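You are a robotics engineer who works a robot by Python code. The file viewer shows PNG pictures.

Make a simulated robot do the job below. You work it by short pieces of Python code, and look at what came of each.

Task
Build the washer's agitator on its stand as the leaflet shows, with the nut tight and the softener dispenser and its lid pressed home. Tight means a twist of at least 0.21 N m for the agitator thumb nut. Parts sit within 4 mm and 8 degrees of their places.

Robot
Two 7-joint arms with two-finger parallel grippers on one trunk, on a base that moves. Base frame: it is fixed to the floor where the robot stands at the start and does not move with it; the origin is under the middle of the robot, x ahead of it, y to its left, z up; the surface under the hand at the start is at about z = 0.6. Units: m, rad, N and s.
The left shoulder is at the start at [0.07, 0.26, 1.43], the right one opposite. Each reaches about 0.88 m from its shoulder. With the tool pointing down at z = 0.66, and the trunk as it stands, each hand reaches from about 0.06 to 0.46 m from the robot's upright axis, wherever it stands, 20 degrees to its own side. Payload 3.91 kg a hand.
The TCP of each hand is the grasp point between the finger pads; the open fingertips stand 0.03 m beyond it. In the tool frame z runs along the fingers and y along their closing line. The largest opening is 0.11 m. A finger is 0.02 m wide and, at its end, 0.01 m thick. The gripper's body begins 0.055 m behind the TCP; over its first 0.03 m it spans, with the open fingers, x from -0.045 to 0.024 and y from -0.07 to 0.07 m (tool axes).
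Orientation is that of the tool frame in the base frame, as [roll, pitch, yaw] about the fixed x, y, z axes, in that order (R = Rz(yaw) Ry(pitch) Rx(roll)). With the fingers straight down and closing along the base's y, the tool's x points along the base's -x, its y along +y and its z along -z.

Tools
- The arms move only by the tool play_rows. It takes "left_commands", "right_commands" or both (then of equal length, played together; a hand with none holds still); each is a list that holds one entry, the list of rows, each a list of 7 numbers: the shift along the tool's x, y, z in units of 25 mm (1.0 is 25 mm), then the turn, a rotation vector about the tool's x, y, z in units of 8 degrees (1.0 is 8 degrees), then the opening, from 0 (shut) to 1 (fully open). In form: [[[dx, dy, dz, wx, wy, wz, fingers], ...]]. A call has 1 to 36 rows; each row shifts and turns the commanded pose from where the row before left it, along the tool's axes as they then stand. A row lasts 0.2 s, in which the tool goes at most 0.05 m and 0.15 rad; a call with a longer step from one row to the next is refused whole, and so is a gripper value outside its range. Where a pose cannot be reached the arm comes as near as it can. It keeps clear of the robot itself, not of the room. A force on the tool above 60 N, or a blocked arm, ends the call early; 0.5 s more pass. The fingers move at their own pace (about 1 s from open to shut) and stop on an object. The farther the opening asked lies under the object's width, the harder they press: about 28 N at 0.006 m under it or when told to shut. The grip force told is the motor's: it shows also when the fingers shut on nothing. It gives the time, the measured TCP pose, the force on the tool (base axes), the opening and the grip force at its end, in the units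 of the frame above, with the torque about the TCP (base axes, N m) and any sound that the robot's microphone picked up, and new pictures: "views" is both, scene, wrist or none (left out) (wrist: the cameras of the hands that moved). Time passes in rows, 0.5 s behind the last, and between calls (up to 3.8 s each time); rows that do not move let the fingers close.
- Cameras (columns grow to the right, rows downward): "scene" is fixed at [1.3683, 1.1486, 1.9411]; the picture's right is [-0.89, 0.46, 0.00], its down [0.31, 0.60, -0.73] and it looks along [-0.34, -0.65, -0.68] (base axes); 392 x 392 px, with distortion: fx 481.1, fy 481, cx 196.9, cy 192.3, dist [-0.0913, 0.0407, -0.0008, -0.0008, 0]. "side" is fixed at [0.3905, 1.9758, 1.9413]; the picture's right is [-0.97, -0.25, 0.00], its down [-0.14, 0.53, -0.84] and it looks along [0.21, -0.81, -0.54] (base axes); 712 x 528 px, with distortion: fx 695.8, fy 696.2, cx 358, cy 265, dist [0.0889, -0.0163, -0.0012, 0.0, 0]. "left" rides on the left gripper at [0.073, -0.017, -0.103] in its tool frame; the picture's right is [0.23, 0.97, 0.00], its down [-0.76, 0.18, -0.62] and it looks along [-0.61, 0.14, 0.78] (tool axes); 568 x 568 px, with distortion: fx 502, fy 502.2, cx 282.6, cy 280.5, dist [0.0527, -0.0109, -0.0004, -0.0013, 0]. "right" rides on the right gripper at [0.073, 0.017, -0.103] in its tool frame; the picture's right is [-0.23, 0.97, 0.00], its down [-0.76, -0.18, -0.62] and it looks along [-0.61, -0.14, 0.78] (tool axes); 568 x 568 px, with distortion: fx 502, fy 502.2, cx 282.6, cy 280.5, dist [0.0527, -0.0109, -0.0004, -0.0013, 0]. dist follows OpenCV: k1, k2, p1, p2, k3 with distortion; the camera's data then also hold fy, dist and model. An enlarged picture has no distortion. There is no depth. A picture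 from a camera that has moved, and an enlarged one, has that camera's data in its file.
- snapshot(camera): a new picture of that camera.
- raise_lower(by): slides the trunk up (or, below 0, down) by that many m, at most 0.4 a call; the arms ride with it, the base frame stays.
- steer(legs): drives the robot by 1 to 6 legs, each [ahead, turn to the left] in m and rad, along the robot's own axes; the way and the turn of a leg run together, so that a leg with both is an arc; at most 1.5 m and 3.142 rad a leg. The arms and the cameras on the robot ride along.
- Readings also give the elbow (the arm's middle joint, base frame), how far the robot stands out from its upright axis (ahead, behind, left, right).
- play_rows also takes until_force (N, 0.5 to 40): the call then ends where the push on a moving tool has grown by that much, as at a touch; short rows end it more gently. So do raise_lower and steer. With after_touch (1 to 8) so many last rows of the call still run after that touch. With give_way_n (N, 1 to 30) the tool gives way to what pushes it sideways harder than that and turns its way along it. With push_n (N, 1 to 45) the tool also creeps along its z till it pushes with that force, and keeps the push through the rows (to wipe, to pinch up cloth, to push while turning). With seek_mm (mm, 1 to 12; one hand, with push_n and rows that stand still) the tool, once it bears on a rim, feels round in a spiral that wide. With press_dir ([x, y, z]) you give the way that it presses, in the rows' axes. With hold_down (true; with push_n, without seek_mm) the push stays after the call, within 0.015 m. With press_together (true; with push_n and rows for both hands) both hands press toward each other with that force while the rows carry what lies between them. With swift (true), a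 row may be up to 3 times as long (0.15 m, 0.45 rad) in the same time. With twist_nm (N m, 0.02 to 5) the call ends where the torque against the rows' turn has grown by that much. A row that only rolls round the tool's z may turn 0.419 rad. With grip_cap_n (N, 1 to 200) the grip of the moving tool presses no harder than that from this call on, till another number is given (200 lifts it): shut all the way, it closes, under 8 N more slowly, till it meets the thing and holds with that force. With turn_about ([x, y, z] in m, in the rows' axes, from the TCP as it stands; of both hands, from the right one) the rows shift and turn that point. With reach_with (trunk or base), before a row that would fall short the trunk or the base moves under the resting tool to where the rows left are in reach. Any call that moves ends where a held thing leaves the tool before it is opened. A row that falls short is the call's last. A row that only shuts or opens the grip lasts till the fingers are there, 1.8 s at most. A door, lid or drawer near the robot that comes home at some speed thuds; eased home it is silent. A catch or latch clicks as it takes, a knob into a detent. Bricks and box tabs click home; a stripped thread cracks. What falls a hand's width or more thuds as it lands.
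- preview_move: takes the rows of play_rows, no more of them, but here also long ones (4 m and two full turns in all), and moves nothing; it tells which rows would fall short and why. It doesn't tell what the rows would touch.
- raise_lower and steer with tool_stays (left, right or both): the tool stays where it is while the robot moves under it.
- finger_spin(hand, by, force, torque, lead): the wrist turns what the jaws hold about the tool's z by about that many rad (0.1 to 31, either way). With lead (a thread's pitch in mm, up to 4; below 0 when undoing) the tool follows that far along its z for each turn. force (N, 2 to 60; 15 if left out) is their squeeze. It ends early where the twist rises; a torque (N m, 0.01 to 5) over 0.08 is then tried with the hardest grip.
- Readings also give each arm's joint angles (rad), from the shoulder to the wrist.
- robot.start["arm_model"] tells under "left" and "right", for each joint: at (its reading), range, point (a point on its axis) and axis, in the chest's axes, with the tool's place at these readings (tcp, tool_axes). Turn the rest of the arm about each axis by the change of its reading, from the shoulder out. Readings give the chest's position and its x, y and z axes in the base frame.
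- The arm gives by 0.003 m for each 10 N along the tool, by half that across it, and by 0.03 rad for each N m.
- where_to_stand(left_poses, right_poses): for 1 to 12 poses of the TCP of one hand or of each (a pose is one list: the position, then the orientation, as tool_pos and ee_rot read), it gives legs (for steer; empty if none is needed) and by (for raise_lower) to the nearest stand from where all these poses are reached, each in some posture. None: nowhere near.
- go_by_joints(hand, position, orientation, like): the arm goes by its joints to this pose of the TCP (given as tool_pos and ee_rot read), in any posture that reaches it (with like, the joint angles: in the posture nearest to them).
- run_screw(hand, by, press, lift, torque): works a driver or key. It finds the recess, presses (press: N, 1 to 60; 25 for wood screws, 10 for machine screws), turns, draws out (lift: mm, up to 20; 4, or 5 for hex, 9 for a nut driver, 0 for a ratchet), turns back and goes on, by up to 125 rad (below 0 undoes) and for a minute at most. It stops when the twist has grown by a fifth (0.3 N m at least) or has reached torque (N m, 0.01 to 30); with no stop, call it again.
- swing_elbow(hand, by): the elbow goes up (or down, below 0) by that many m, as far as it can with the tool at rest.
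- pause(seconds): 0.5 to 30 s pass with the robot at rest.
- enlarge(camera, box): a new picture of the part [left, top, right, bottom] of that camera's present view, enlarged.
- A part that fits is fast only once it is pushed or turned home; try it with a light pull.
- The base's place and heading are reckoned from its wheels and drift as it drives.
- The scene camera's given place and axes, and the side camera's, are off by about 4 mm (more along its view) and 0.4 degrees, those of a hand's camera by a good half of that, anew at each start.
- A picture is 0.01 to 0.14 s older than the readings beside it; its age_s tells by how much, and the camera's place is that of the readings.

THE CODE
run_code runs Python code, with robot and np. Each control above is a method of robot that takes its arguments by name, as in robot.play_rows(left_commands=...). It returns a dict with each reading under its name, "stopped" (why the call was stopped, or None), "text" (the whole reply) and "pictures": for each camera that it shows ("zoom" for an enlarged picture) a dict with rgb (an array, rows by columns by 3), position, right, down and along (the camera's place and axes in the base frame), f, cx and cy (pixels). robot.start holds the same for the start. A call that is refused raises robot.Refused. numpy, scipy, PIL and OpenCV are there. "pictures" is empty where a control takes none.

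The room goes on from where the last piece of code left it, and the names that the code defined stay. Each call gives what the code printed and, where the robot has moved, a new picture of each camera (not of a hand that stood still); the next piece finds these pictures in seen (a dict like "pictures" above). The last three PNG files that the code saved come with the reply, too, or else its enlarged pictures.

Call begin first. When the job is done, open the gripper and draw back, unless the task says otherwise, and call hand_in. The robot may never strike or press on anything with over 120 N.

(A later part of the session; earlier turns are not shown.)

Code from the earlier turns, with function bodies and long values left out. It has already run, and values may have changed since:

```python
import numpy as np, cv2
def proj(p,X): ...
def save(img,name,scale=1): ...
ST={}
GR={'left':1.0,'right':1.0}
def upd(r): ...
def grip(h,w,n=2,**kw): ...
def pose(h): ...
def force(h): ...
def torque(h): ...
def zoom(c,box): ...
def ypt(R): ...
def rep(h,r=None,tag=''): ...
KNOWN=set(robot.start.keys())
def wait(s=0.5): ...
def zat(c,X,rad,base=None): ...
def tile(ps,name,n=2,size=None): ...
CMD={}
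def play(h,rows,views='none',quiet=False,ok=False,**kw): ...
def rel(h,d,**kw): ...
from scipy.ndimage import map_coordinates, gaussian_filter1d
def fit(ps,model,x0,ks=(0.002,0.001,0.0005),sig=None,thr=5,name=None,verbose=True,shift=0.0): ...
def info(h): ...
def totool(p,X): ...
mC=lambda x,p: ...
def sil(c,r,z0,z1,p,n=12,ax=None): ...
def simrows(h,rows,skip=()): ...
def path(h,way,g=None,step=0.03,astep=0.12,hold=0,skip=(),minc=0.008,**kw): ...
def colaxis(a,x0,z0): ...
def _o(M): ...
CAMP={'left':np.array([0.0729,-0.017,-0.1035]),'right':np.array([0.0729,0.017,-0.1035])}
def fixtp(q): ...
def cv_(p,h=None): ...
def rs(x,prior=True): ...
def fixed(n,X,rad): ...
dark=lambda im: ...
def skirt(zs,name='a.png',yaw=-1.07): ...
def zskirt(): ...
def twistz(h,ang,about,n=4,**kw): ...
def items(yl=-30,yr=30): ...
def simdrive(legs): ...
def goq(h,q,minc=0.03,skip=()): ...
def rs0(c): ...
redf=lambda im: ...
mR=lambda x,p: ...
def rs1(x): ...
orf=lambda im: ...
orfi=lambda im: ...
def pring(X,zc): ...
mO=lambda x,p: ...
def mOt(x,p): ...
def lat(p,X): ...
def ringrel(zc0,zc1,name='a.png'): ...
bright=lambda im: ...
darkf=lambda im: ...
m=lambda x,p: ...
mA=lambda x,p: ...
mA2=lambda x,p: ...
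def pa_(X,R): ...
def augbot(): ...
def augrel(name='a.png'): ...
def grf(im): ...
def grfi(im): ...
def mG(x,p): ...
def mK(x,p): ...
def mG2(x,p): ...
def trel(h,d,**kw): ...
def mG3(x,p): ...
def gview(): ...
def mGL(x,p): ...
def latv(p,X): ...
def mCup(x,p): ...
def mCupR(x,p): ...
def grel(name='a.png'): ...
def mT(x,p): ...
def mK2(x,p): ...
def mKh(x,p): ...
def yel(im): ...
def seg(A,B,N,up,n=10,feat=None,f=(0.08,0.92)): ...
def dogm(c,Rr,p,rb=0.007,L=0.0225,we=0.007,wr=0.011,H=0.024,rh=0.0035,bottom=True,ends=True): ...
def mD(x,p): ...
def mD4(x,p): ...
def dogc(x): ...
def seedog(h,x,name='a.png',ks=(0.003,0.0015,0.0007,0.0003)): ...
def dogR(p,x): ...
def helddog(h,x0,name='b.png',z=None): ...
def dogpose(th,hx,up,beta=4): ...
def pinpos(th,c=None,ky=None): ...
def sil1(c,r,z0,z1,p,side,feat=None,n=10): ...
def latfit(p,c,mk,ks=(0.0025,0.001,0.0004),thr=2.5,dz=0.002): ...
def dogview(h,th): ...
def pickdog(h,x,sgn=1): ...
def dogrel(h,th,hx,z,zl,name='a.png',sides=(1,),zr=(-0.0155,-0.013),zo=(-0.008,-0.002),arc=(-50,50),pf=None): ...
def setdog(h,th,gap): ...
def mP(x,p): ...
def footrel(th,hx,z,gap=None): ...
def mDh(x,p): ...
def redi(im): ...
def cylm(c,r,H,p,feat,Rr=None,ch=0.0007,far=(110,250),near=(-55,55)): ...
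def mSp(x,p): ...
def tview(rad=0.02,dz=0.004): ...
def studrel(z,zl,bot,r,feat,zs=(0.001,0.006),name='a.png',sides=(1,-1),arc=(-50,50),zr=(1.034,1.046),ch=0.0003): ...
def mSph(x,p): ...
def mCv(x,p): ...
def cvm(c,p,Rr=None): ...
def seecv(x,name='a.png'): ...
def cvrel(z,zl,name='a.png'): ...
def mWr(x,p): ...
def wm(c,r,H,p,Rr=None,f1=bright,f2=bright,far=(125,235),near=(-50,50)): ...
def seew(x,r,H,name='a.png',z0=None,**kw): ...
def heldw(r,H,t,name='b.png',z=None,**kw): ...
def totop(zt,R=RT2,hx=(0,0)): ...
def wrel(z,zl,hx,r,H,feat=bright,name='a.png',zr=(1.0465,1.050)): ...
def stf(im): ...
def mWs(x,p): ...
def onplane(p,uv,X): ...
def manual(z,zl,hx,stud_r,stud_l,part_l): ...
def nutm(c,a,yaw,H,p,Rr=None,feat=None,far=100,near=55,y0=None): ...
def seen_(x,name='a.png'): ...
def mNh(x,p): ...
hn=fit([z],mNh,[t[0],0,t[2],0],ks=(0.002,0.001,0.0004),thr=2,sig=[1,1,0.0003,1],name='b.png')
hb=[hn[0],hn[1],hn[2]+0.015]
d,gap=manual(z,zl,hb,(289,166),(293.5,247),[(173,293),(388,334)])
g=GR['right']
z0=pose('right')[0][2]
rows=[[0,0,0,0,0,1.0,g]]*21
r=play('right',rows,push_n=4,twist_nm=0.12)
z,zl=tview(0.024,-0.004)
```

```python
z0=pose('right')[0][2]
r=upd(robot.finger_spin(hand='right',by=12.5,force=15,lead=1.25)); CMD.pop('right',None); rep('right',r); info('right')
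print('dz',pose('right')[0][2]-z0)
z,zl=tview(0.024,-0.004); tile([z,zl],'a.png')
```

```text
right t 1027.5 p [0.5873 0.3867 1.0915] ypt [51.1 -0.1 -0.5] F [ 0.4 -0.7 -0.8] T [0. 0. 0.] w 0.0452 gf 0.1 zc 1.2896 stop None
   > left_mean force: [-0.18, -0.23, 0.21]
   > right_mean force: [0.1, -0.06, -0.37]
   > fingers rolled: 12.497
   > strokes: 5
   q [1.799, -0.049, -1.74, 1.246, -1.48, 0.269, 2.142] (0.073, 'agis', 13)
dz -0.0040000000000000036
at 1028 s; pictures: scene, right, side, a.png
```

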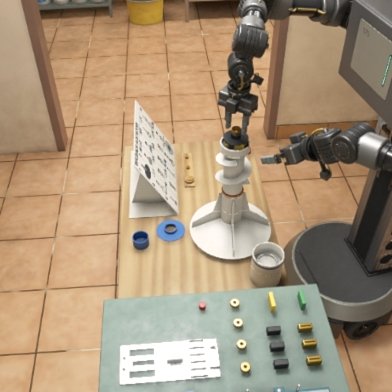

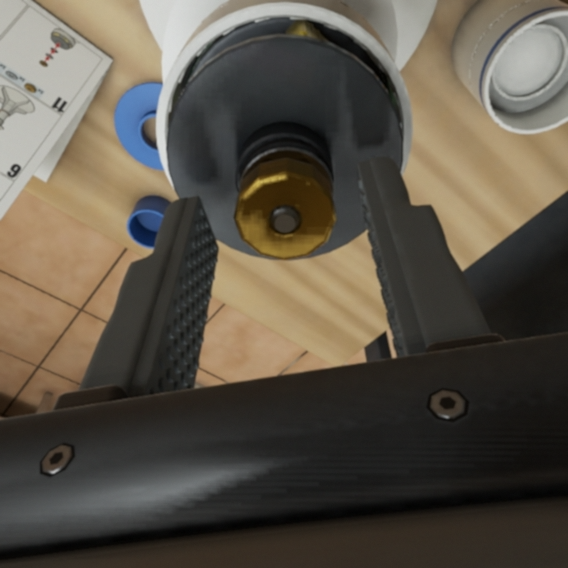

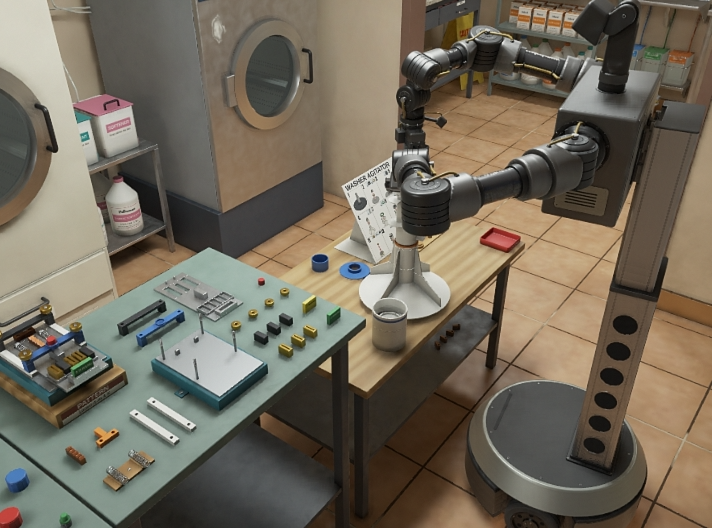

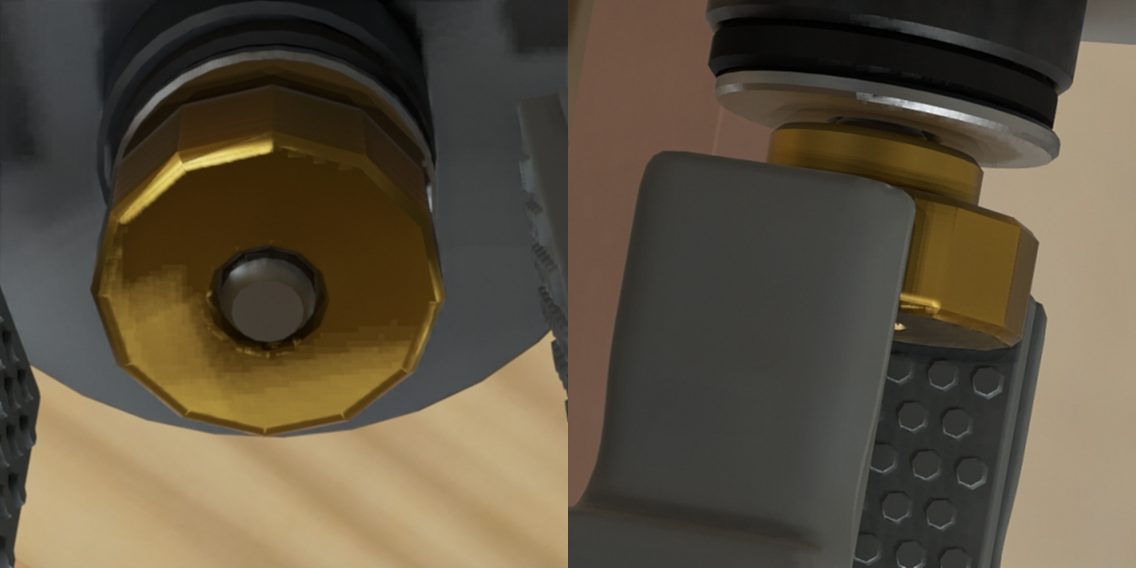

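```python
z0=pose('right')[0][2]
r=upd(robot.finger_spin(hand='right',by=18,force=15,lead=1.25,torque=0.30)); CMD.pop('right',None); rep('right',r); info('right')
print('dz',pose('right')[0][2]-z0)
z,zl=tview(0.024,-0.006); tile([z,zl],'a.png')
```

```text
right t 1083.8 p [0.5892 0.3853 1.0891] ypt [175.7  -0.7   0.1] F [ 0.1  0.4 -0.9] T [0.02 0.02 0.02] w 0.0461 gf 0.1 zc 1.2896 stop the twist at the wrist rose to the torque asked for
   > left_mean force: [0.1, -0.12, 0.04]
   > right_mean force: [-0.13, 0.08, 0.18]
   > fingers rolled: 10.629
   > strokes: 6
   q [1.927, -0.07, -1.991, 1.337, -1.22, 0.433, 0.087] (0.071, 'agis', 13)
dz -0.0023999999999999577
at 1084 s; pictures: scene, right, side, a.png
```

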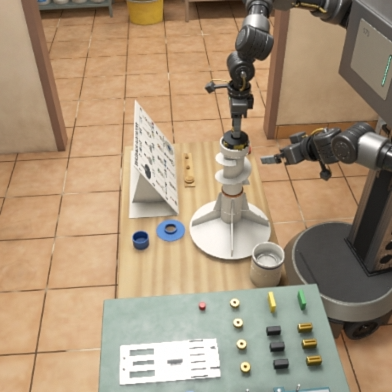

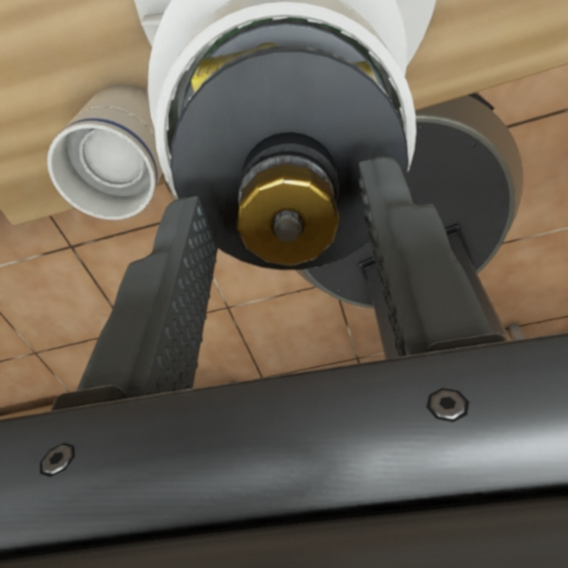

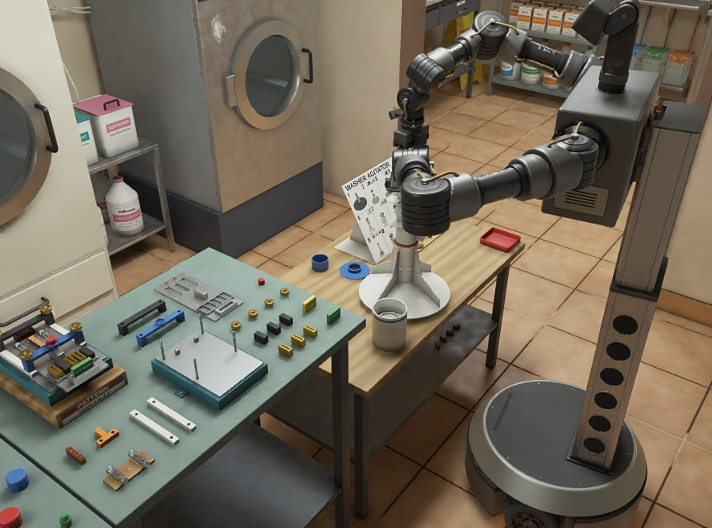

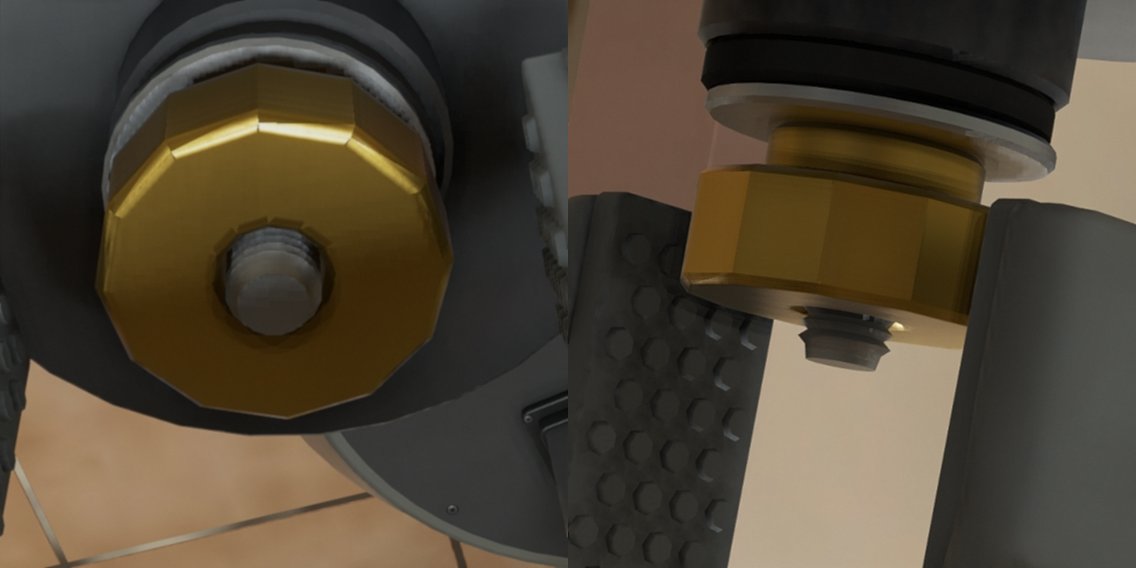

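```python
def nutyaw(name=None):
    p,R=pose('right'); z=zat('right',[0.5878,0.3858,1.063],0.022)
    c=np.array([0.5878,0.3858,1.067]); nutm.c0=lambda p:c
    best=None
    for y0 in(0,10,20):
        nutm.y0=y0
        x=fit([z],lambda x,p:nutm(x[:3],0.0142,x[3],0.0095,p,feat=yel,far=115,near=50),[*c,y0],ks=(0.003,0.001,0.0004),thr=2,sig=[1,1,0.0003,100],verbose=False)
        print(np.round(x,4),end=' ')
    print(); return z,x
zb,xb=nutyaw(); t=totool(zb,xb[:3]); print(t)
T0=np.mean([torque('right') if wait(0.5) else 0 for i in range(3)],0); print('T0',T0)
grip('right',0.033,2,quiet=True); grip('right',0.022,4)
y0=ypt(pose('right')[1])[0]
g=GR['right']
r=play('right',[[0,0,0,0,0,0.125,g]]*14,twist_nm=0.24)
for i in range(3):
    wait(0.5); print(torque('right'),force('right'),y0-ypt(pose('right')[1])[0])
```

```text
[0.5889 0.3867 1.0669 3.5359] [0.5889 0.3867 1.0669 3.5947] [ 0.5891  0.3867  1.0671 25.5655] 
[-0.001   0.0008  0.0212]
T0 [-0.0009 -0.0149  0.0167]
 right t 1087.3 p [0.5892 0.3856 1.0888] ypt [175.7  -0.7   0.2] F [-0.   0.3  0.2] T [0.01 0.   0.  ] w 0.0272 gf 24.1 zc 1.2896 stop None
   > left_mean force: [-0.03, 0.05, 0.09]
   > right_mean force: [0.13, -0.21, 0.08]
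 right t 1088.5 p [0.589  0.3865 1.0899] ypt [173.7  -0.7   0.3] F [-1.1  0.2  1.3] T [-0.03 -0.01  0.01] w 0.0272 gf 24.6 zc 1.2896 stop stopped in row 4 (right hand): the torque grew by the amount asked; the commanded pose is now the measured one
   > stopped in row 4 (right hand): the torque grew by the amount asked; the commanded pose is now the measured one
[0.   0.   0.02] [-0.2258 -0.7477  0.4   ] 1.9480565034448318
[-0.0014 -0.0223  0.03  ] [-0.1616 -1.1549  1.    ] 1.8907607239317485
[-0.0011  0.0538 -0.01  ] [-0.396  -0.6026 -0.8   ] 1.8907607239317485
at 1090 s; pictures: scene, right, side, 1457_zoom.png
```

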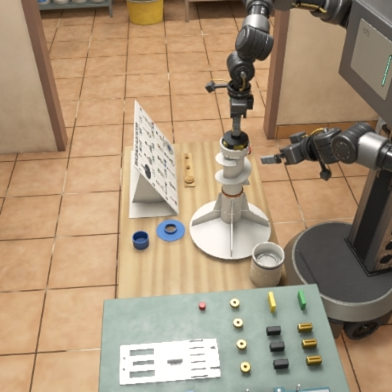

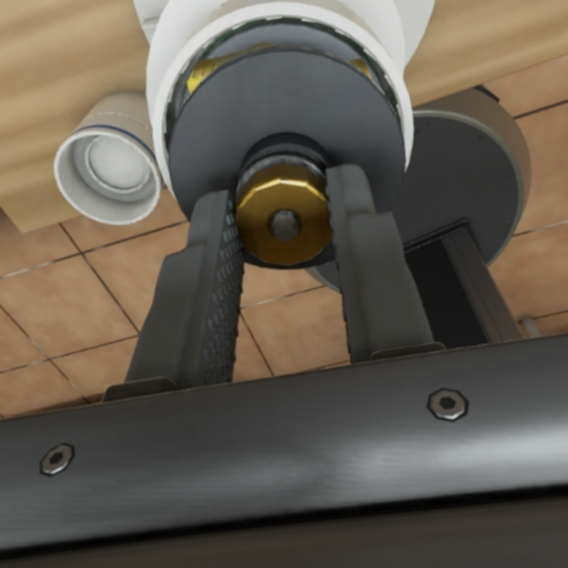

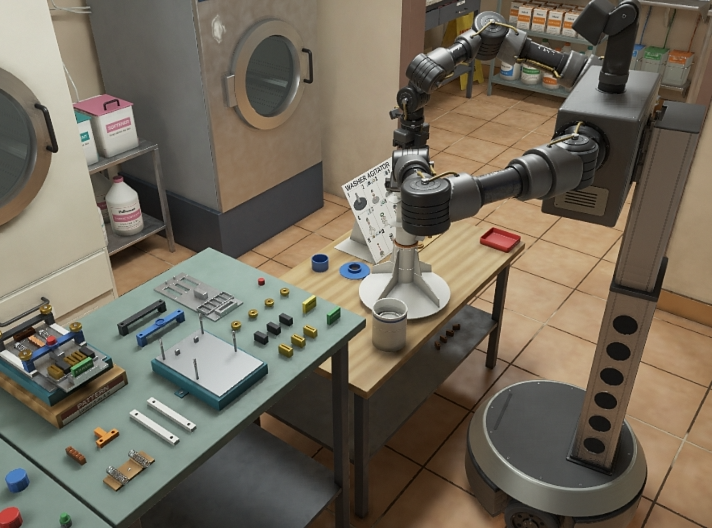

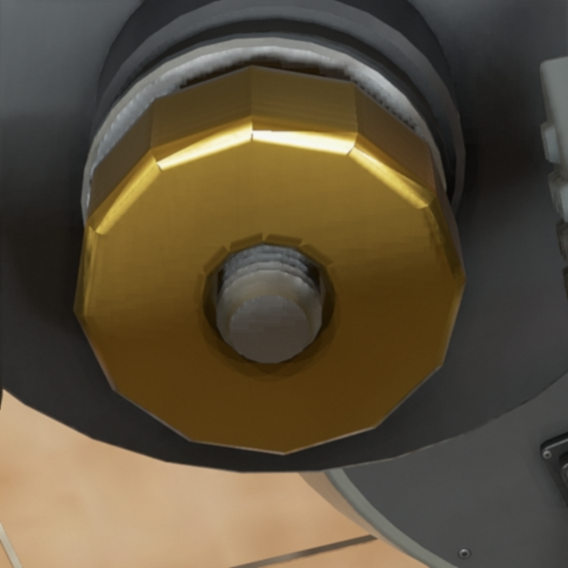

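```python
def tz(n=3):
    v=[]
    for i in range(n): wait(0.5); v.append(torque('right')[2])
    return np.mean(v)
y1=ypt(pose('right')[1])[0]; tot=0
for i in range(14):
    play('right',[[0,0,0,0,0,0.3/8,g],[0,0,0,0,0,0,g]],quiet=True); tot+=0.3
    T=tz(2); print('cmd %.1f meas %.2f T %.3f'%(tot,y1-ypt(pose('right')[1])[0],T),force('right'))
    if T>0.28: break
```

```text
cmd 0.3 meas -0.06 T -0.015 [-0.1112 -1.7854  0.2   ]
cmd 0.6 meas 0.34 T 0.065 [-0.3404  0.2901 -0.1   ]
cmd 0.9 meas 0.69 T 0.100 [-0.1172  0.2762 -0.1   ]
cmd 1.2 meas 1.03 T 0.075 [-0.3404  0.2901  0.2   ]
cmd 1.5 meas 1.03 T 0.090 [ 0.0086 -1.3     1.    ]
cmd 1.8 meas 1.38 T 0.090 [ 0.0642 -0.4073 -0.1   ]
cmd 2.1 meas 1.72 T 0.090 [ 0.4046 -0.6973  1.4   ]
cmd 2.4 meas 2.18 T 0.100 [ 0.6417 -0.4881  0.1   ]
cmd 2.7 meas 2.35 T 0.095 [ 0.0278  0.4463 -0.1   ]
cmd 3.0 meas 2.81 T 0.095 [ 1.102  -0.2927  0.2   ]
cmd 3.3 meas 3.04 T 0.085 [-0.2371 -0.2093  0.6   ]
cmd 3.6 meas 3.15 T 0.055 [-0.6053 -0.3656 -0.2   ]
cmd 3.9 meas 3.50 T 0.095 [-0.0808 -0.5775  1.1   ]
cmd 4.2 meas 3.78 T 0.090 [ 0.4715 -0.343   0.4   ]
at 1111 s; pictures: scene, right, side
```

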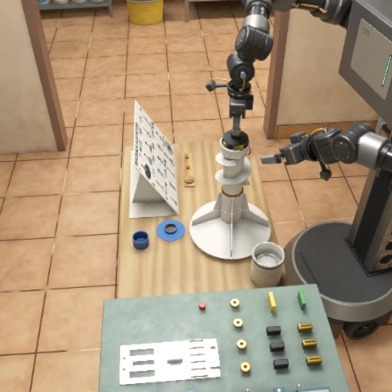

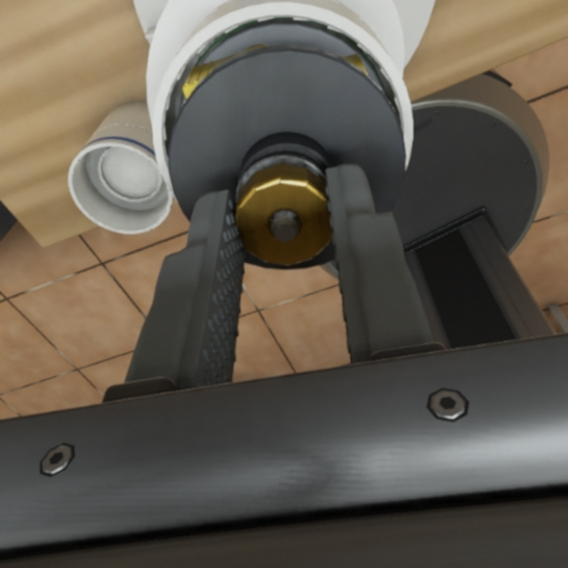

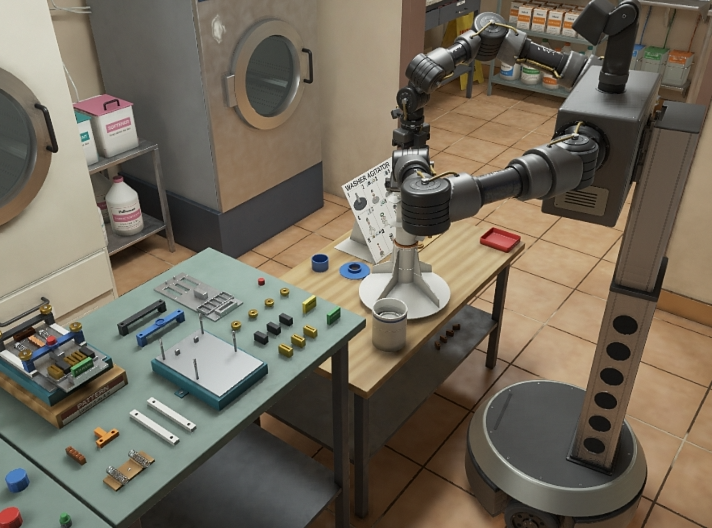

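```python
BX=[350,240,470,329]
def trio():
    return zoom('side',BX),zoom('left',[215,120,365,270]),zoom('right',[215,150,355,290])
A=trio()
y1=ypt(pose('right')[1])[0]
r=play('right',[[0,0,0,0,0,0.3/8,g]]*10,twist_nm=0.3)
print('turned',y1-ypt(pose('right')[1])[0],[round(tz(1),3) for i in range(5)])
B=trio()
def dif(a,b): return np.clip(128+2*(a['rgb'].astype(int)-b['rgb'].astype(int)),0,255).astype(np.uint8)
save(np.hstack([B[0]['rgb'],dif(A[0],B[0])]),'a.png')
tile([B[1],dif(A[1],B[1]),B[2],dif(A[2],B[2])],'b.png')
```

```text
right t 1113.7 p [0.5885 0.3847 1.0894] ypt [167.1  -0.9   0.3] F [ 0.1 -0.7  0.6] T [0.   0.02 0.2 ] w 0.0272 gf 24.8 zc 1.2894 stop None
turned 2.9220847551672193 [np.float64(0.12), np.float64(0.13), np.float64(0.12), np.float64(0.12), np.float64(0.09)]
at 1116 s; pictures: scene, right, side, a.png, b.png
```

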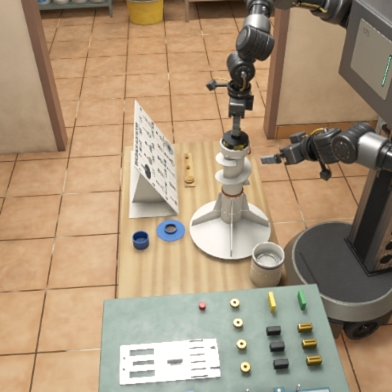

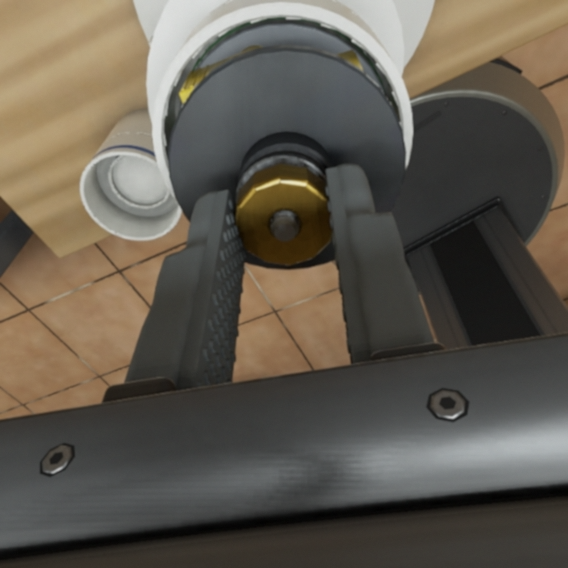

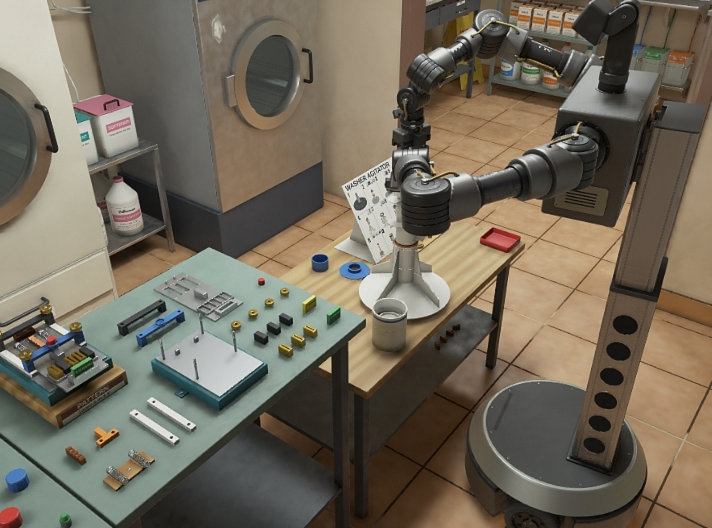

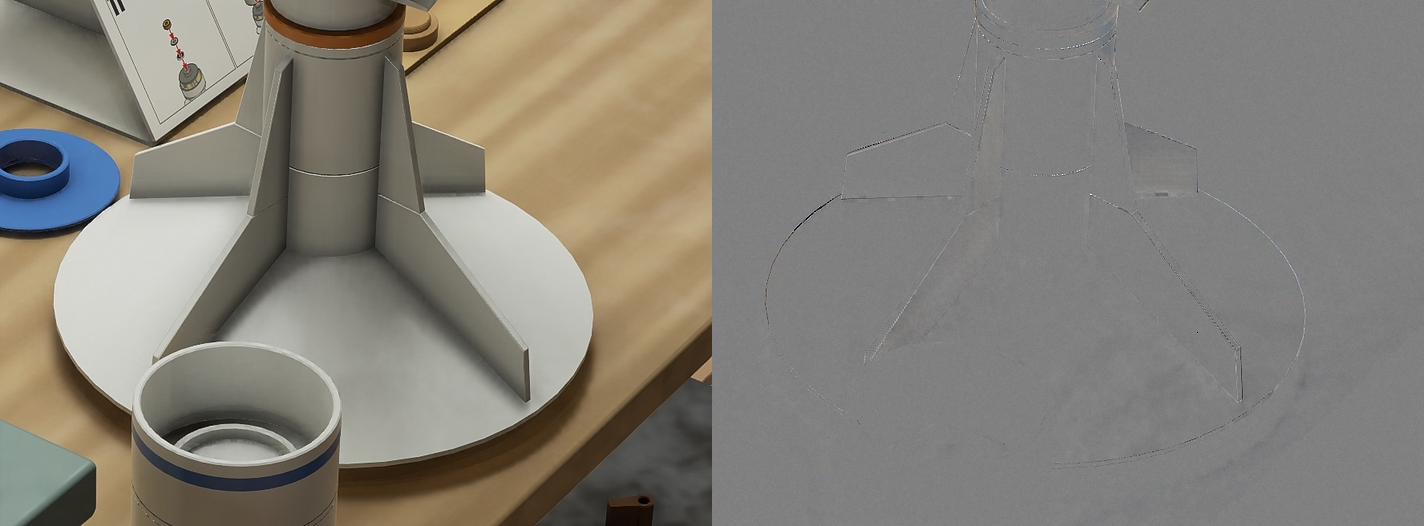

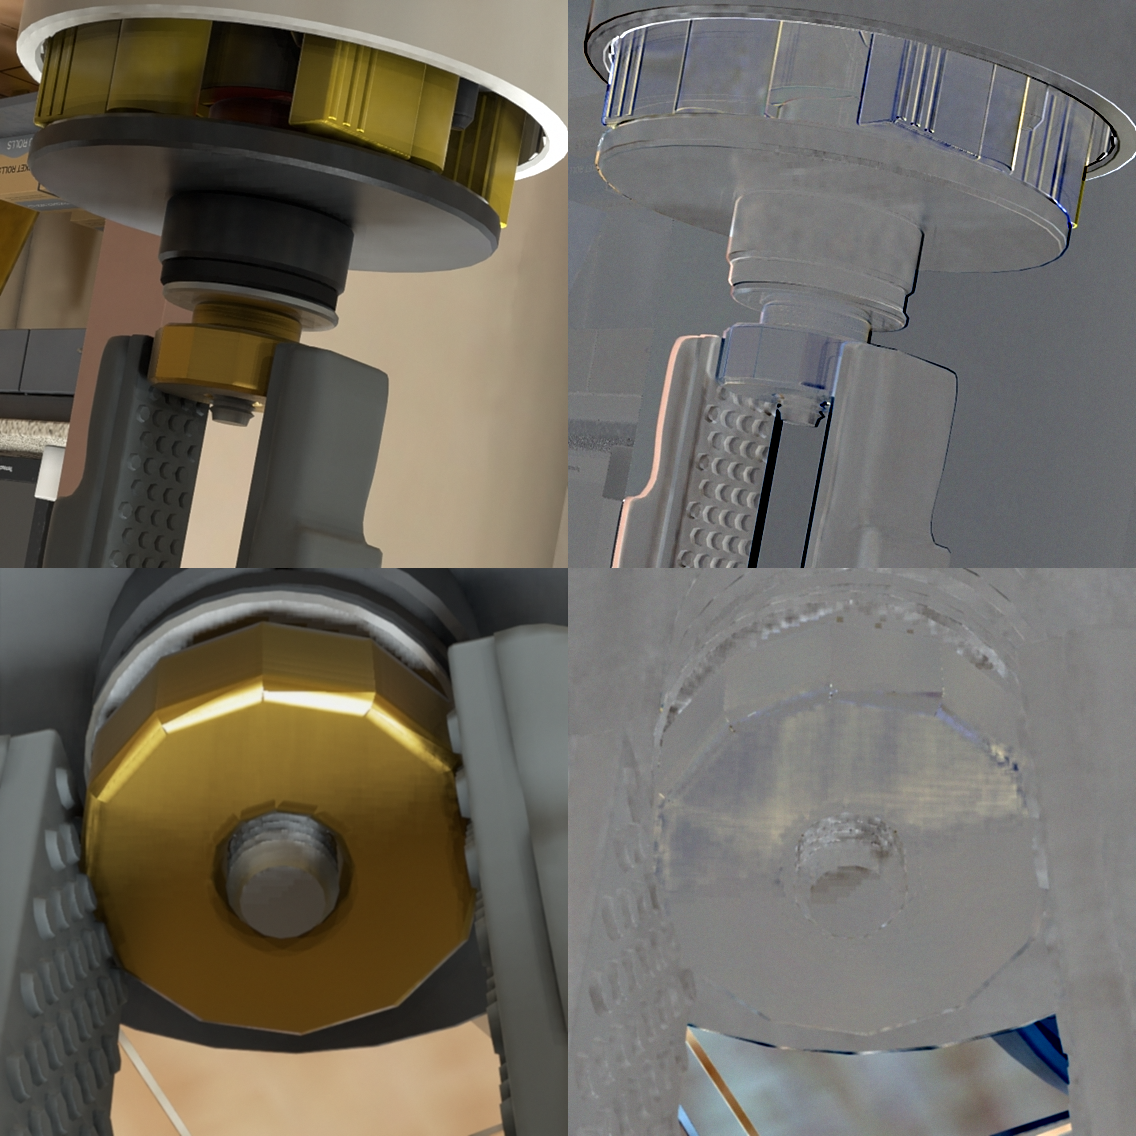

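```python
LOG=[]
for k in range(6):
    r=play('right',[[0,0,0,0,0,0.3/8,g]]*10,twist_nm=0.35,quiet=True)
    T1=torque('right')[2]; wait(1.0); Ts=tz(4)
    LOG.append((ypt(pose('right')[1])[0],T1,Ts)); print('yaw %.1f  just after %.2f  resting %.3f'%LOG[-1],force('right'),r['stopped'],[l for l in r['text'].split('\n') if 'sound' in l])
    if Ts>0.26 or r['stopped']: break
```

```text
yaw 164.0  just after 0.15  resting 0.118 [-0.0669 -0.3543  0.1   ] None []
yaw 160.8  just after 0.20  resting 0.087 [ 0.2344 -0.5523  0.6   ] None []
yaw 157.9  just after 0.16  resting 0.113 [0.0669 0.3543 0.6   ] None []
yaw 155.2  just after 0.14  resting 0.090 [-0.2649 -0.6556  0.    ] None []
yaw 152.1  just after 0.15  resting 0.105 [ 0.4967 -0.6583 -0.3   ] None []
yaw 148.9  just after 0.15  resting 0.085 [ 0.6947 -0.3569  0.7   ] None []
at 1148 s; pictures: scene, right, side
```

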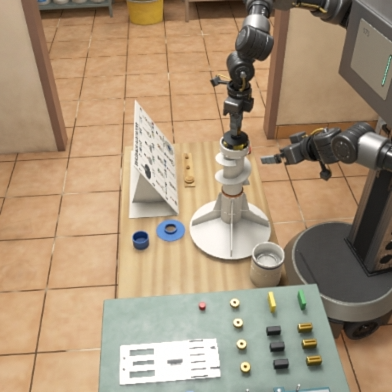

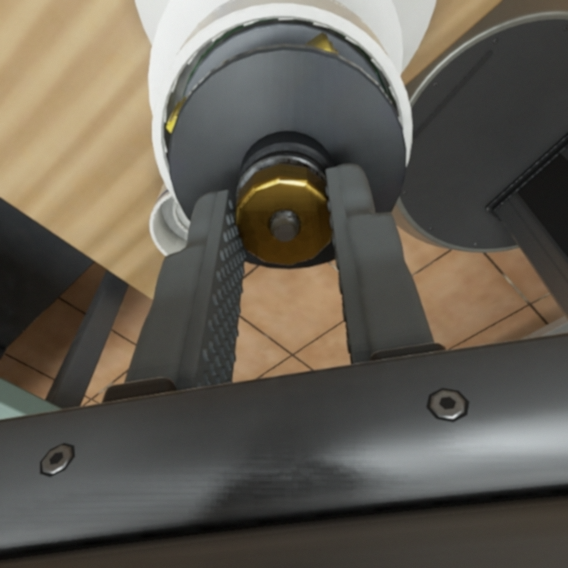

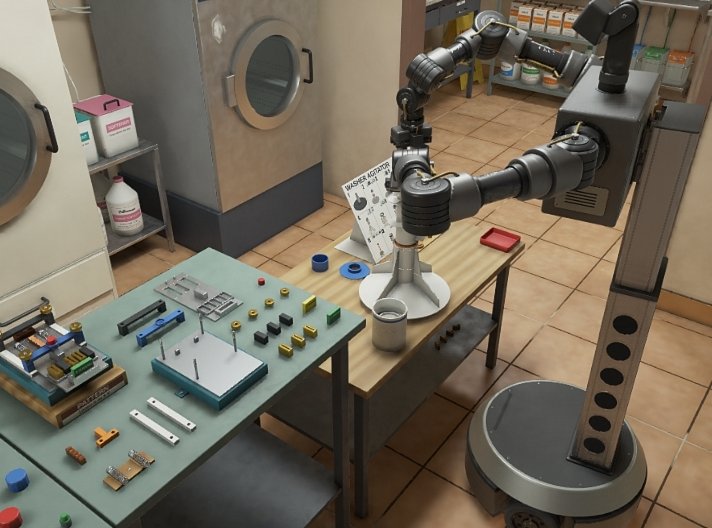

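```python
p,R=pose('left'); cam=p+R@CAMP['left']; print(cam)
CMD.pop('left',None)
dirh=np.array([0.588,0.386,0])-cam*[1,1,0]; dirh/=np.linalg.norm(dirh)
Pn=p+dirh*0.05+[0,0,1.0535-cam[2]]; print(Pn)
path('left',[(Pn,R)],step=0.015,hold=2); info('left')
print(torque('right'),force('right'))
N0=zat('left',[0.589,0.385,1.056],0.02); save(N0['rgb'],'a.png',1.8)
```

```text
[0.3976 0.6482 1.1025]
[0.5047 0.5066 1.0477]
 left t 1150.1 p [0.5044 0.5071 1.0469] ypt [-60.2  52.2   0.1] F [ 0.3 -1.   0.1] T [-0.02 -0.03  0.03] w 0.11 gf 0.0 zc 1.2896 stop None
   > left_mean force: [0.52, -0.4, -0.47]
   > right_mean force: [-0.81, -0.26, 0.13]
   q [1.415, 0.892, -1.665, 2.11, -0.517, -0.106, 1.407] (0.139, 'agi', 12)
[-0.0195  0.046   0.1   ] [-0.251  -0.4324  0.7   ]
at 1150 s; pictures: scene, left, side, a.png
```

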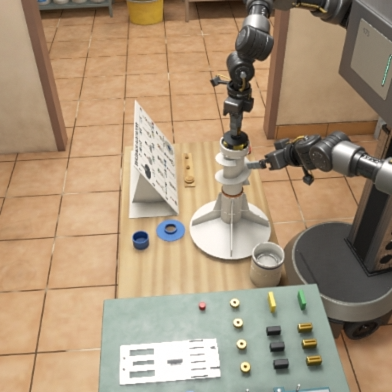

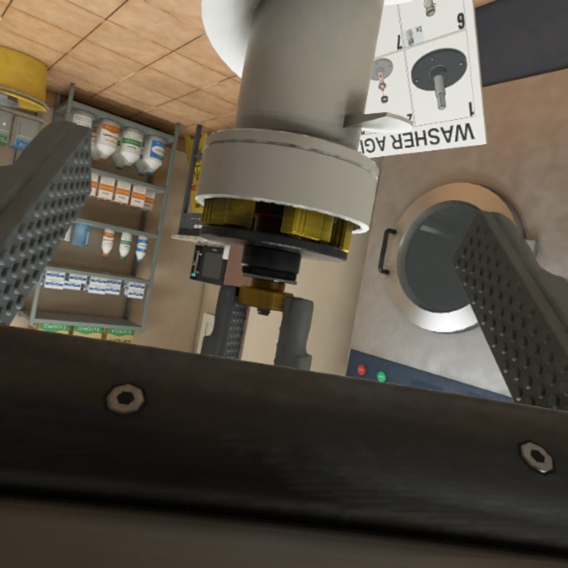

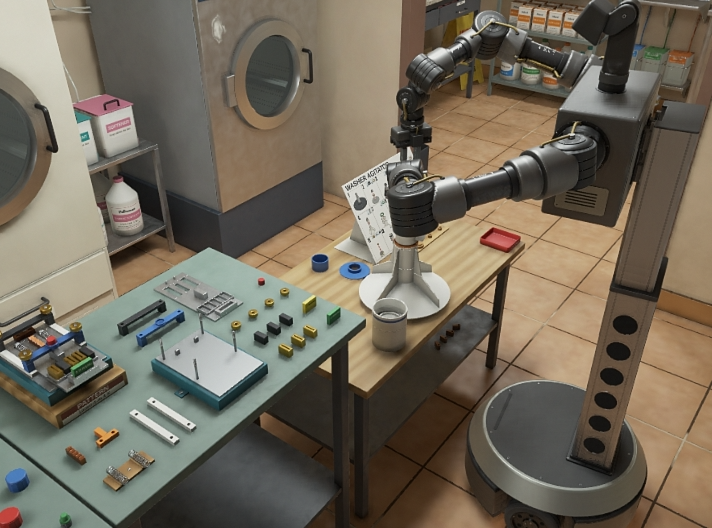

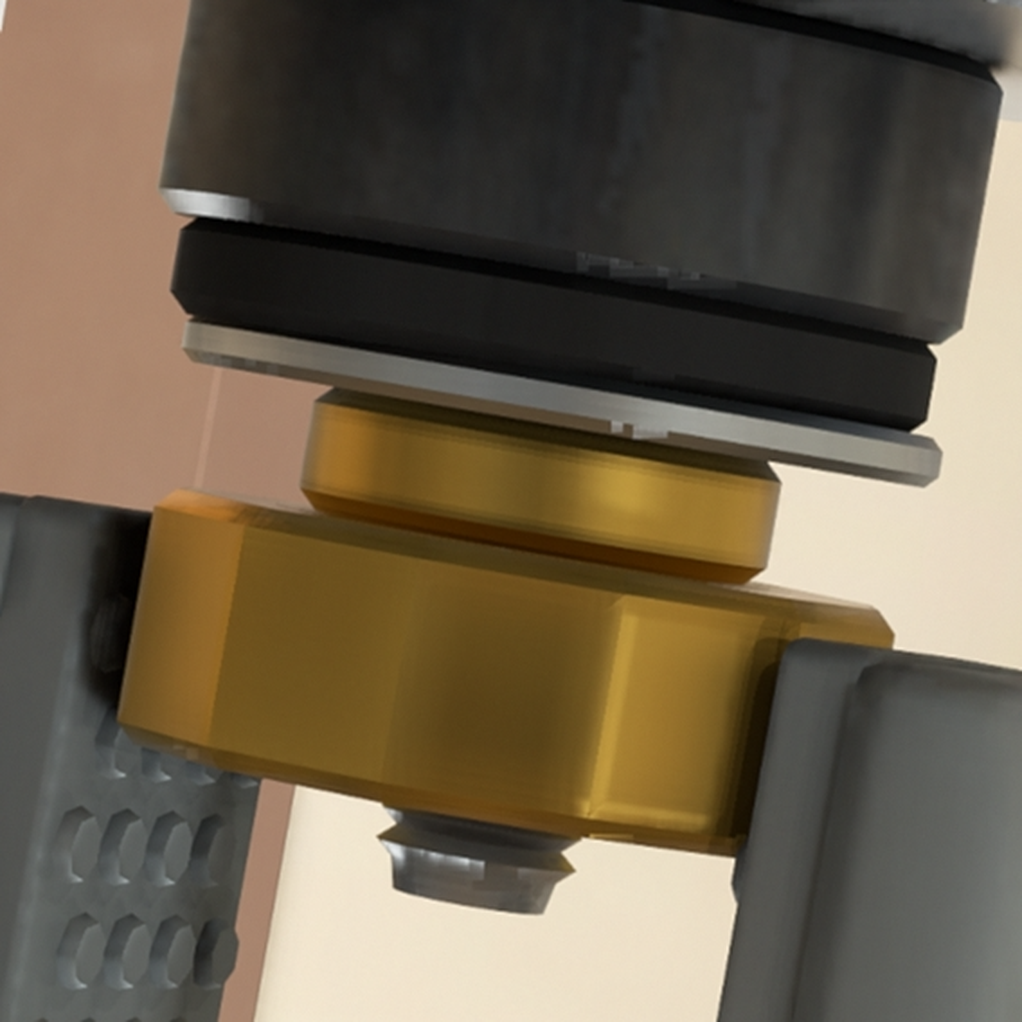

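```python
print({k:v for k,v in ST.items() if not k.startswith(('left','right','chest'))}); print(KNOWN)
```

```text
times; it has an f, cx and cy of its own': '', '2.65 times; it has an f, cx and cy of its own': '', '2.10 times; it has an f, cx and cy of its own': '', '1.05 times; it has an f, cx and cy of its own': '', '2.07 times; it has an f, cx and cy of its own': '', '3.65 times; it has an f, cx and cy of its own': '', '3.06 times; it has an f, cx and cy of its own': '', '7.81 times; it has an f, cx and cy of its own': '', 'stopped in row 30 (left hand)': "the force on the tool changed by as much as was asked; the commanded pose now lies on the row's line, as far along as the tool got", '6.79 times; it has an f, cx and cy of its own': '', '2.30 times; it has an f, cx and cy of its own': '', '2.25 times; it has an f, cx and cy of its own': '', '3.08 times; it has an f, cx and cy of its own': '', '2.28 times; it has an f, cx and cy of its own': '', '2.31 times; it has an f, cx and cy of its own': '', '2.32 times; it has an f, cx and cy of its own': '', '2.34 times; it has an f, cx and cy of its own': '', '2.33 times; it has an f, cx and cy of its own': '', '1.95 times; it has an f, cx and cy of its own': '', '1.68 times; it has an f, cx and cy of its own': '', '1.67 times; it has an f, cx and cy of its own': '', '3.23 times; it has an f, cx and cy of its own': '', '3.20 times; it has an f, cx and cy of its own': '', 'stopped in row 4 (right hand)': 'the torque grew by the amount asked; the commanded pose is now the measured one', '1.51 times; it has an f, cx and cy of its own': '', '3.22 times; it has an f, cx and cy of its own': '', 'stopped in row 3 (right hand)': "the force on the tool changed by as much as was asked; the commanded pose now lies on the row's line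, as far along as the tool got", '2.19 times; it has an f, cx and cy of its own': '', '2.00 times; it has an f, cx and cy of its own': '', 'stopped in row 7 (right hand)': "the force on the tool changed by as much as was asked; the commanded pose now lies on the row's line, as far along as the tool got", '3.01 times; it has an f, cx and cy of its own': '', '1.83 times; it has an f, cx and cy of its own': '', '3.45 times; it has an f, cx and cy of its own': '', 'stopped in row 9 (right hand)': "the force on the tool changed by as much as was asked; the commanded pose now lies on the row's line, as far along as the tool got", '1.62 times; it has an f, cx and cy of its own': '', 'stopped in row 5 (right hand)': "the force on the tool changed by as much as was asked; the commanded pose now lies on the row's line, as far along as the tool got", '1.90 times; it has an f, cx and cy of its own': '', '3.69 times; it has an f, cx and cy of its own': '', '3.98 times; it has an f, cx and cy of its own': '', '4.31 times; it has an f, cx and cy of its own': '', '3.18 times; it has an f, cx and cy of its own': '', '3.40 times; it has an f, cx and cy of its own': '', '2.40 times; it has an f, cx and cy of its own': '', '5.47 times; it has an f, cx and cy of its own': '', '6.86 times; it has an f, cx and cy of its own': '', 'stopped in row 11 (right hand)': "the force on the tool changed by as much as was asked; the commanded pose now lies on the row's line, as far along as the tool got", '2.75 times; it has an f, cx and cy of its own': '', '4.25 times; it has an f, cx and cy of its own': '', '3.41 times; it has an f, cx and cy of its own': '', '3.43 times; it has an f, cx and cy of its own': '', '3.09 times; it has an f, cx and cy of its own': '', '6.77 times; it has an f, cx and cy of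 its own': '', '3.04 times; it has an f, cx and cy of its own': '', '2.09 times; it has an f, cx and cy of its own': '', '12.87 times; it has an f, cx and cy of its own': '', '10.72 times; it has an f, cx and cy of its own': '', '2.77 times; it has an f, cx and cy of its own': '', '4.01 times; it has an f, cx and cy of its own': '', '3.37 times; it has an f, cx and cy of its own': '', '3.11 times; it has an f, cx and cy of its own': '', '3.35 times; it has an f, cx and cy of its own': '', '5.98 times; it has an f, cx and cy of its own': '', '3.03 times; it has an f, cx and cy of its own': '', '5.93 times; it has an f, cx and cy of its own': '', 'stopped in row 13 (left hand)': "the force on the tool changed by as much as was asked; the commanded pose now lies on the row's line, as far along as the tool got", '6.68 times; it has an f, cx and cy of its own': '', '4.96 times; it has an f, cx and cy of its own': '', '4.12 times; it has an f, cx and cy of its own': '', '4.35 times; it has an f, cx and cy of its own': '', '15.98 times; it has an f, cx and cy of its own': '', '8.37 times; it has an f, cx and cy of its own': '', '3.34 times; it has an f, cx and cy of its own': '', '6.25 times; it has an f, cx and cy of its own': '', '2.36 times; it has an f, cx and cy of its own': '', '4.99 times; it has an f, cx and cy of its own': '', '3.77 times; it has an f, cx and cy of its own': '', '4.37 times; it has an f, cx and cy of its own': '', '4.20 times; it has an f, cx and cy of its own': '', '4.06 times; it has an f, cx and cy of its own': '', '8.24 times; it has an f, cx and cy of its own': '', '4.05 times; it has an f, cx and cy of its own': '', '4.03 times; it has an f, cx and cy of its own': '', '2.12 times; it has an f, cx and cy of its own': '', '3.60 times; it has an f,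 cx and cy of its own': '', '3.63 times; it has an f, cx and cy of its own': '', '3.62 times; it has an f, cx and cy of its own': '', 'stopped in row 10 (right hand)': "the force on the tool changed by as much as was asked; the commanded pose now lies on the row's line, as far along as the tool got", '1.55 times; it has an f, cx and cy of its own': '', '2.15 times; it has an f, cx and cy of its own': '', '3.29 times; it has an f, cx and cy of its own': '', '4.13 times; it has an f, cx and cy of its own': '', '4.19 times; it has an f, cx and cy of its own': '', '6.88 times; it has an f, cx and cy of its own': '', '6.35 times; it has an f, cx and cy of its own': '', '4.58 times; it has an f, cx and cy of its own': '', '4.09 times; it has an f, cx and cy of its own': '', '3.82 times; it has an f, cx and cy of its own': '', '8.76 times; it has an f, cx and cy of its own': '', '3.79 times; it has an f, cx and cy of its own': '', '3.58 times; it has an f, cx and cy of its own': '', '7.48 times; it has an f, cx and cy of its own': '', '3.52 times; it has an f, cx and cy of its own': '', '3.33 times; it has an f, cx and cy of its own': '', '6.42 times; it has an f, cx and cy of its own': '', '4.55 times; it has an f, cx and cy of its own': '', '9.37 times; it has an f, cx and cy of its own': '', '7.58 times; it has an f, cx and cy of its own': '', '3.53 times; it has an f, cx and cy of its own': '', '2.78 times; it has an f, cx and cy of its own': '', '6.05 times; it has an f, cx and cy of its own': '', '5.29 times; it has an f, cx and cy of its own': '', '3.84 times; it has an f, cx and cy of its own': '', '3.83 times; it has an f, cx and cy of its own': '', '3.78 times; it has an f, cx and cy of its own': '', '3.71 times; it has an f, cx and cy of its own': '', 'stopped in row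 13 (right hand)': "the force on the tool changed by as much as was asked; the commanded pose now lies on the row's line, as far along as the tool got", '3.55 times; it has an f, cx and cy of its own': '', '3.50 times; it has an f, cx and cy of its own': '', '7.49 times; it has an f, cx and cy of its own': '', 'fingers rolled': 10.629, 'strokes': 6, '3.49 times; it has an f, cx and cy of its own': '', '7.69 times; it has an f, cx and cy of its own': ''}
{'left_grip_width', 'right_tool_pos', 'pictures', 'left_ee_rot', 'right_grip_width', 'right_ee_rot', 'right_elbow', 'trunk travel left (down, up)', 'right_torque', 'stands out', 'stops so far', 'left_torque', 'stopped', 'arm_model', 'chest axes', 'right_finger_force', 'left_joint angles', 'left_finger_force', 'right_joint angles', 'time_s', 'right_ft_force', 'chest position', 'robot x, y, heading', 'left_ft_force', 'left_elbow', 'left_tool_pos', 'text'}
at 1150 s; pictures: none, as the robot has not moved
```

```python
print([ (k,v) for k,v in ST.items() if 'times' not in k and 'stopped in' not in k and k not in KNOWN])
def prof(p,X,a=0.0):
    """brightness along the upright line through X (+a sideways)"""
    zz=np.arange(1.044,1.074,0.00002); P=np.c_[0*zz+X[0],0*zz+X[1],zz]+latv(p,[X[0],X[1],1.05])*a; u=proj(p,P)
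    return zz,np.stack([map_coordinates(p['rgb'][...,c].astype(float),[u[:,1],u[:,0]],order=1) for c in range(3)],1)
def edgez(p,X,a,z0,z1):
    zz,v=prof(p,X,a); g_=np.linalg.norm(gaussian_filter1d(v,5,axis=0,order=1),axis=1); m=(zz>z0)&(zz<z1); w=g_[m]; k=w.argmax(); s=slice(max(0,k-8),k+9); return float((zz[m][s]*w[s]).sum()/w[s].sum())
def nutz(p):
    X=onplane(p,(470/1.8,900/1.8),[0.589,0.385,1.07]); 
    tip=np.mean([edgez(p,X,a,X[2]-0.0008,X[2]+0.0015) for a in(-0.0015,-0.0005,0.0005,0.0015)])
    wash=np.mean([edgez(p,X,a,tip-0.0195,tip-0.0165) for a in(-0.0125,-0.0115,0.0115,0.0125)])
    head=np.mean([edgez(p,X,a,tip-0.0150,tip-0.0115) for a in(-0.0125,-0.0115,0.0115,0.0125)])
    return np.array([tip-wash,head-wash])*1000
print(nutz(N0))
BOXN=None
```

```text
[("right joints allow a turn about the tool's z of", [2.443, -3.84]), ("left joints allow a turn about the tool's z of", [4.363, -1.571]), ('left hand out of reach, approached as far as the arm can', 'row 5 (row 5: joint 5, 7 at its end (1 is at the shoulder); short by 0.013 m and 0.105 rad)'), ('right hand out of reach, approached as far as the arm can', 'row 11 (row 11: the arm is stretched; short by 0.007 m and 0.105 rad)'), ('left_mean force', [0.52, -0.4, -0.47]), ('right_mean force', [-0.81, -0.26, 0.13]), ('taken', ''), ('fingers rolled', 10.629), ('strokes', 6)]
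[19.1742  5.0777]
at 1150 s; pictures: none, as the robot has not moved
```

```python
def probe(deg_per_row,n,lim):
    T0=tz(2); y1=ypt(pose('right')[1])[0]
    r=upd(robot.play_rows(right_commands=[[[0,0,0,0,0,deg_per_row/8,g]]*n],twist_nm=lim,views='none')); CMD.pop('right',None)
    print('speed %.0f deg/s lim %.2f from %.2f: turned %.1f, after %.2f,'%(deg_per_row*5,lim,T0,y1-ypt(pose('right')[1])[0],torque('right')[2]),r['stopped'],[l for l in r['text'].split('\n') if 'sound' in l or 'crack' in l])
    return r
r=probe(3,4,0.35)
if not r['stopped']: r=probe(3,3,0.15)
print(tz(3))
N1=zat('left',[0.589,0.385,1.056],0.02); print(nutz(N0),nutz(N1)); tile([N0,N1],'a.png')
```

```text
speed 15 deg/s lim 0.35 from 0.12: turned 9.5, after 0.12, stopped in row 4 (right hand): the torque grew by the amount asked; the commanded pose is now the measured one []
0.08666666666666667
[19.1742  5.0777] [19.1795  5.0528]
at 1155 s; pictures: scene, right, side, a.png
```

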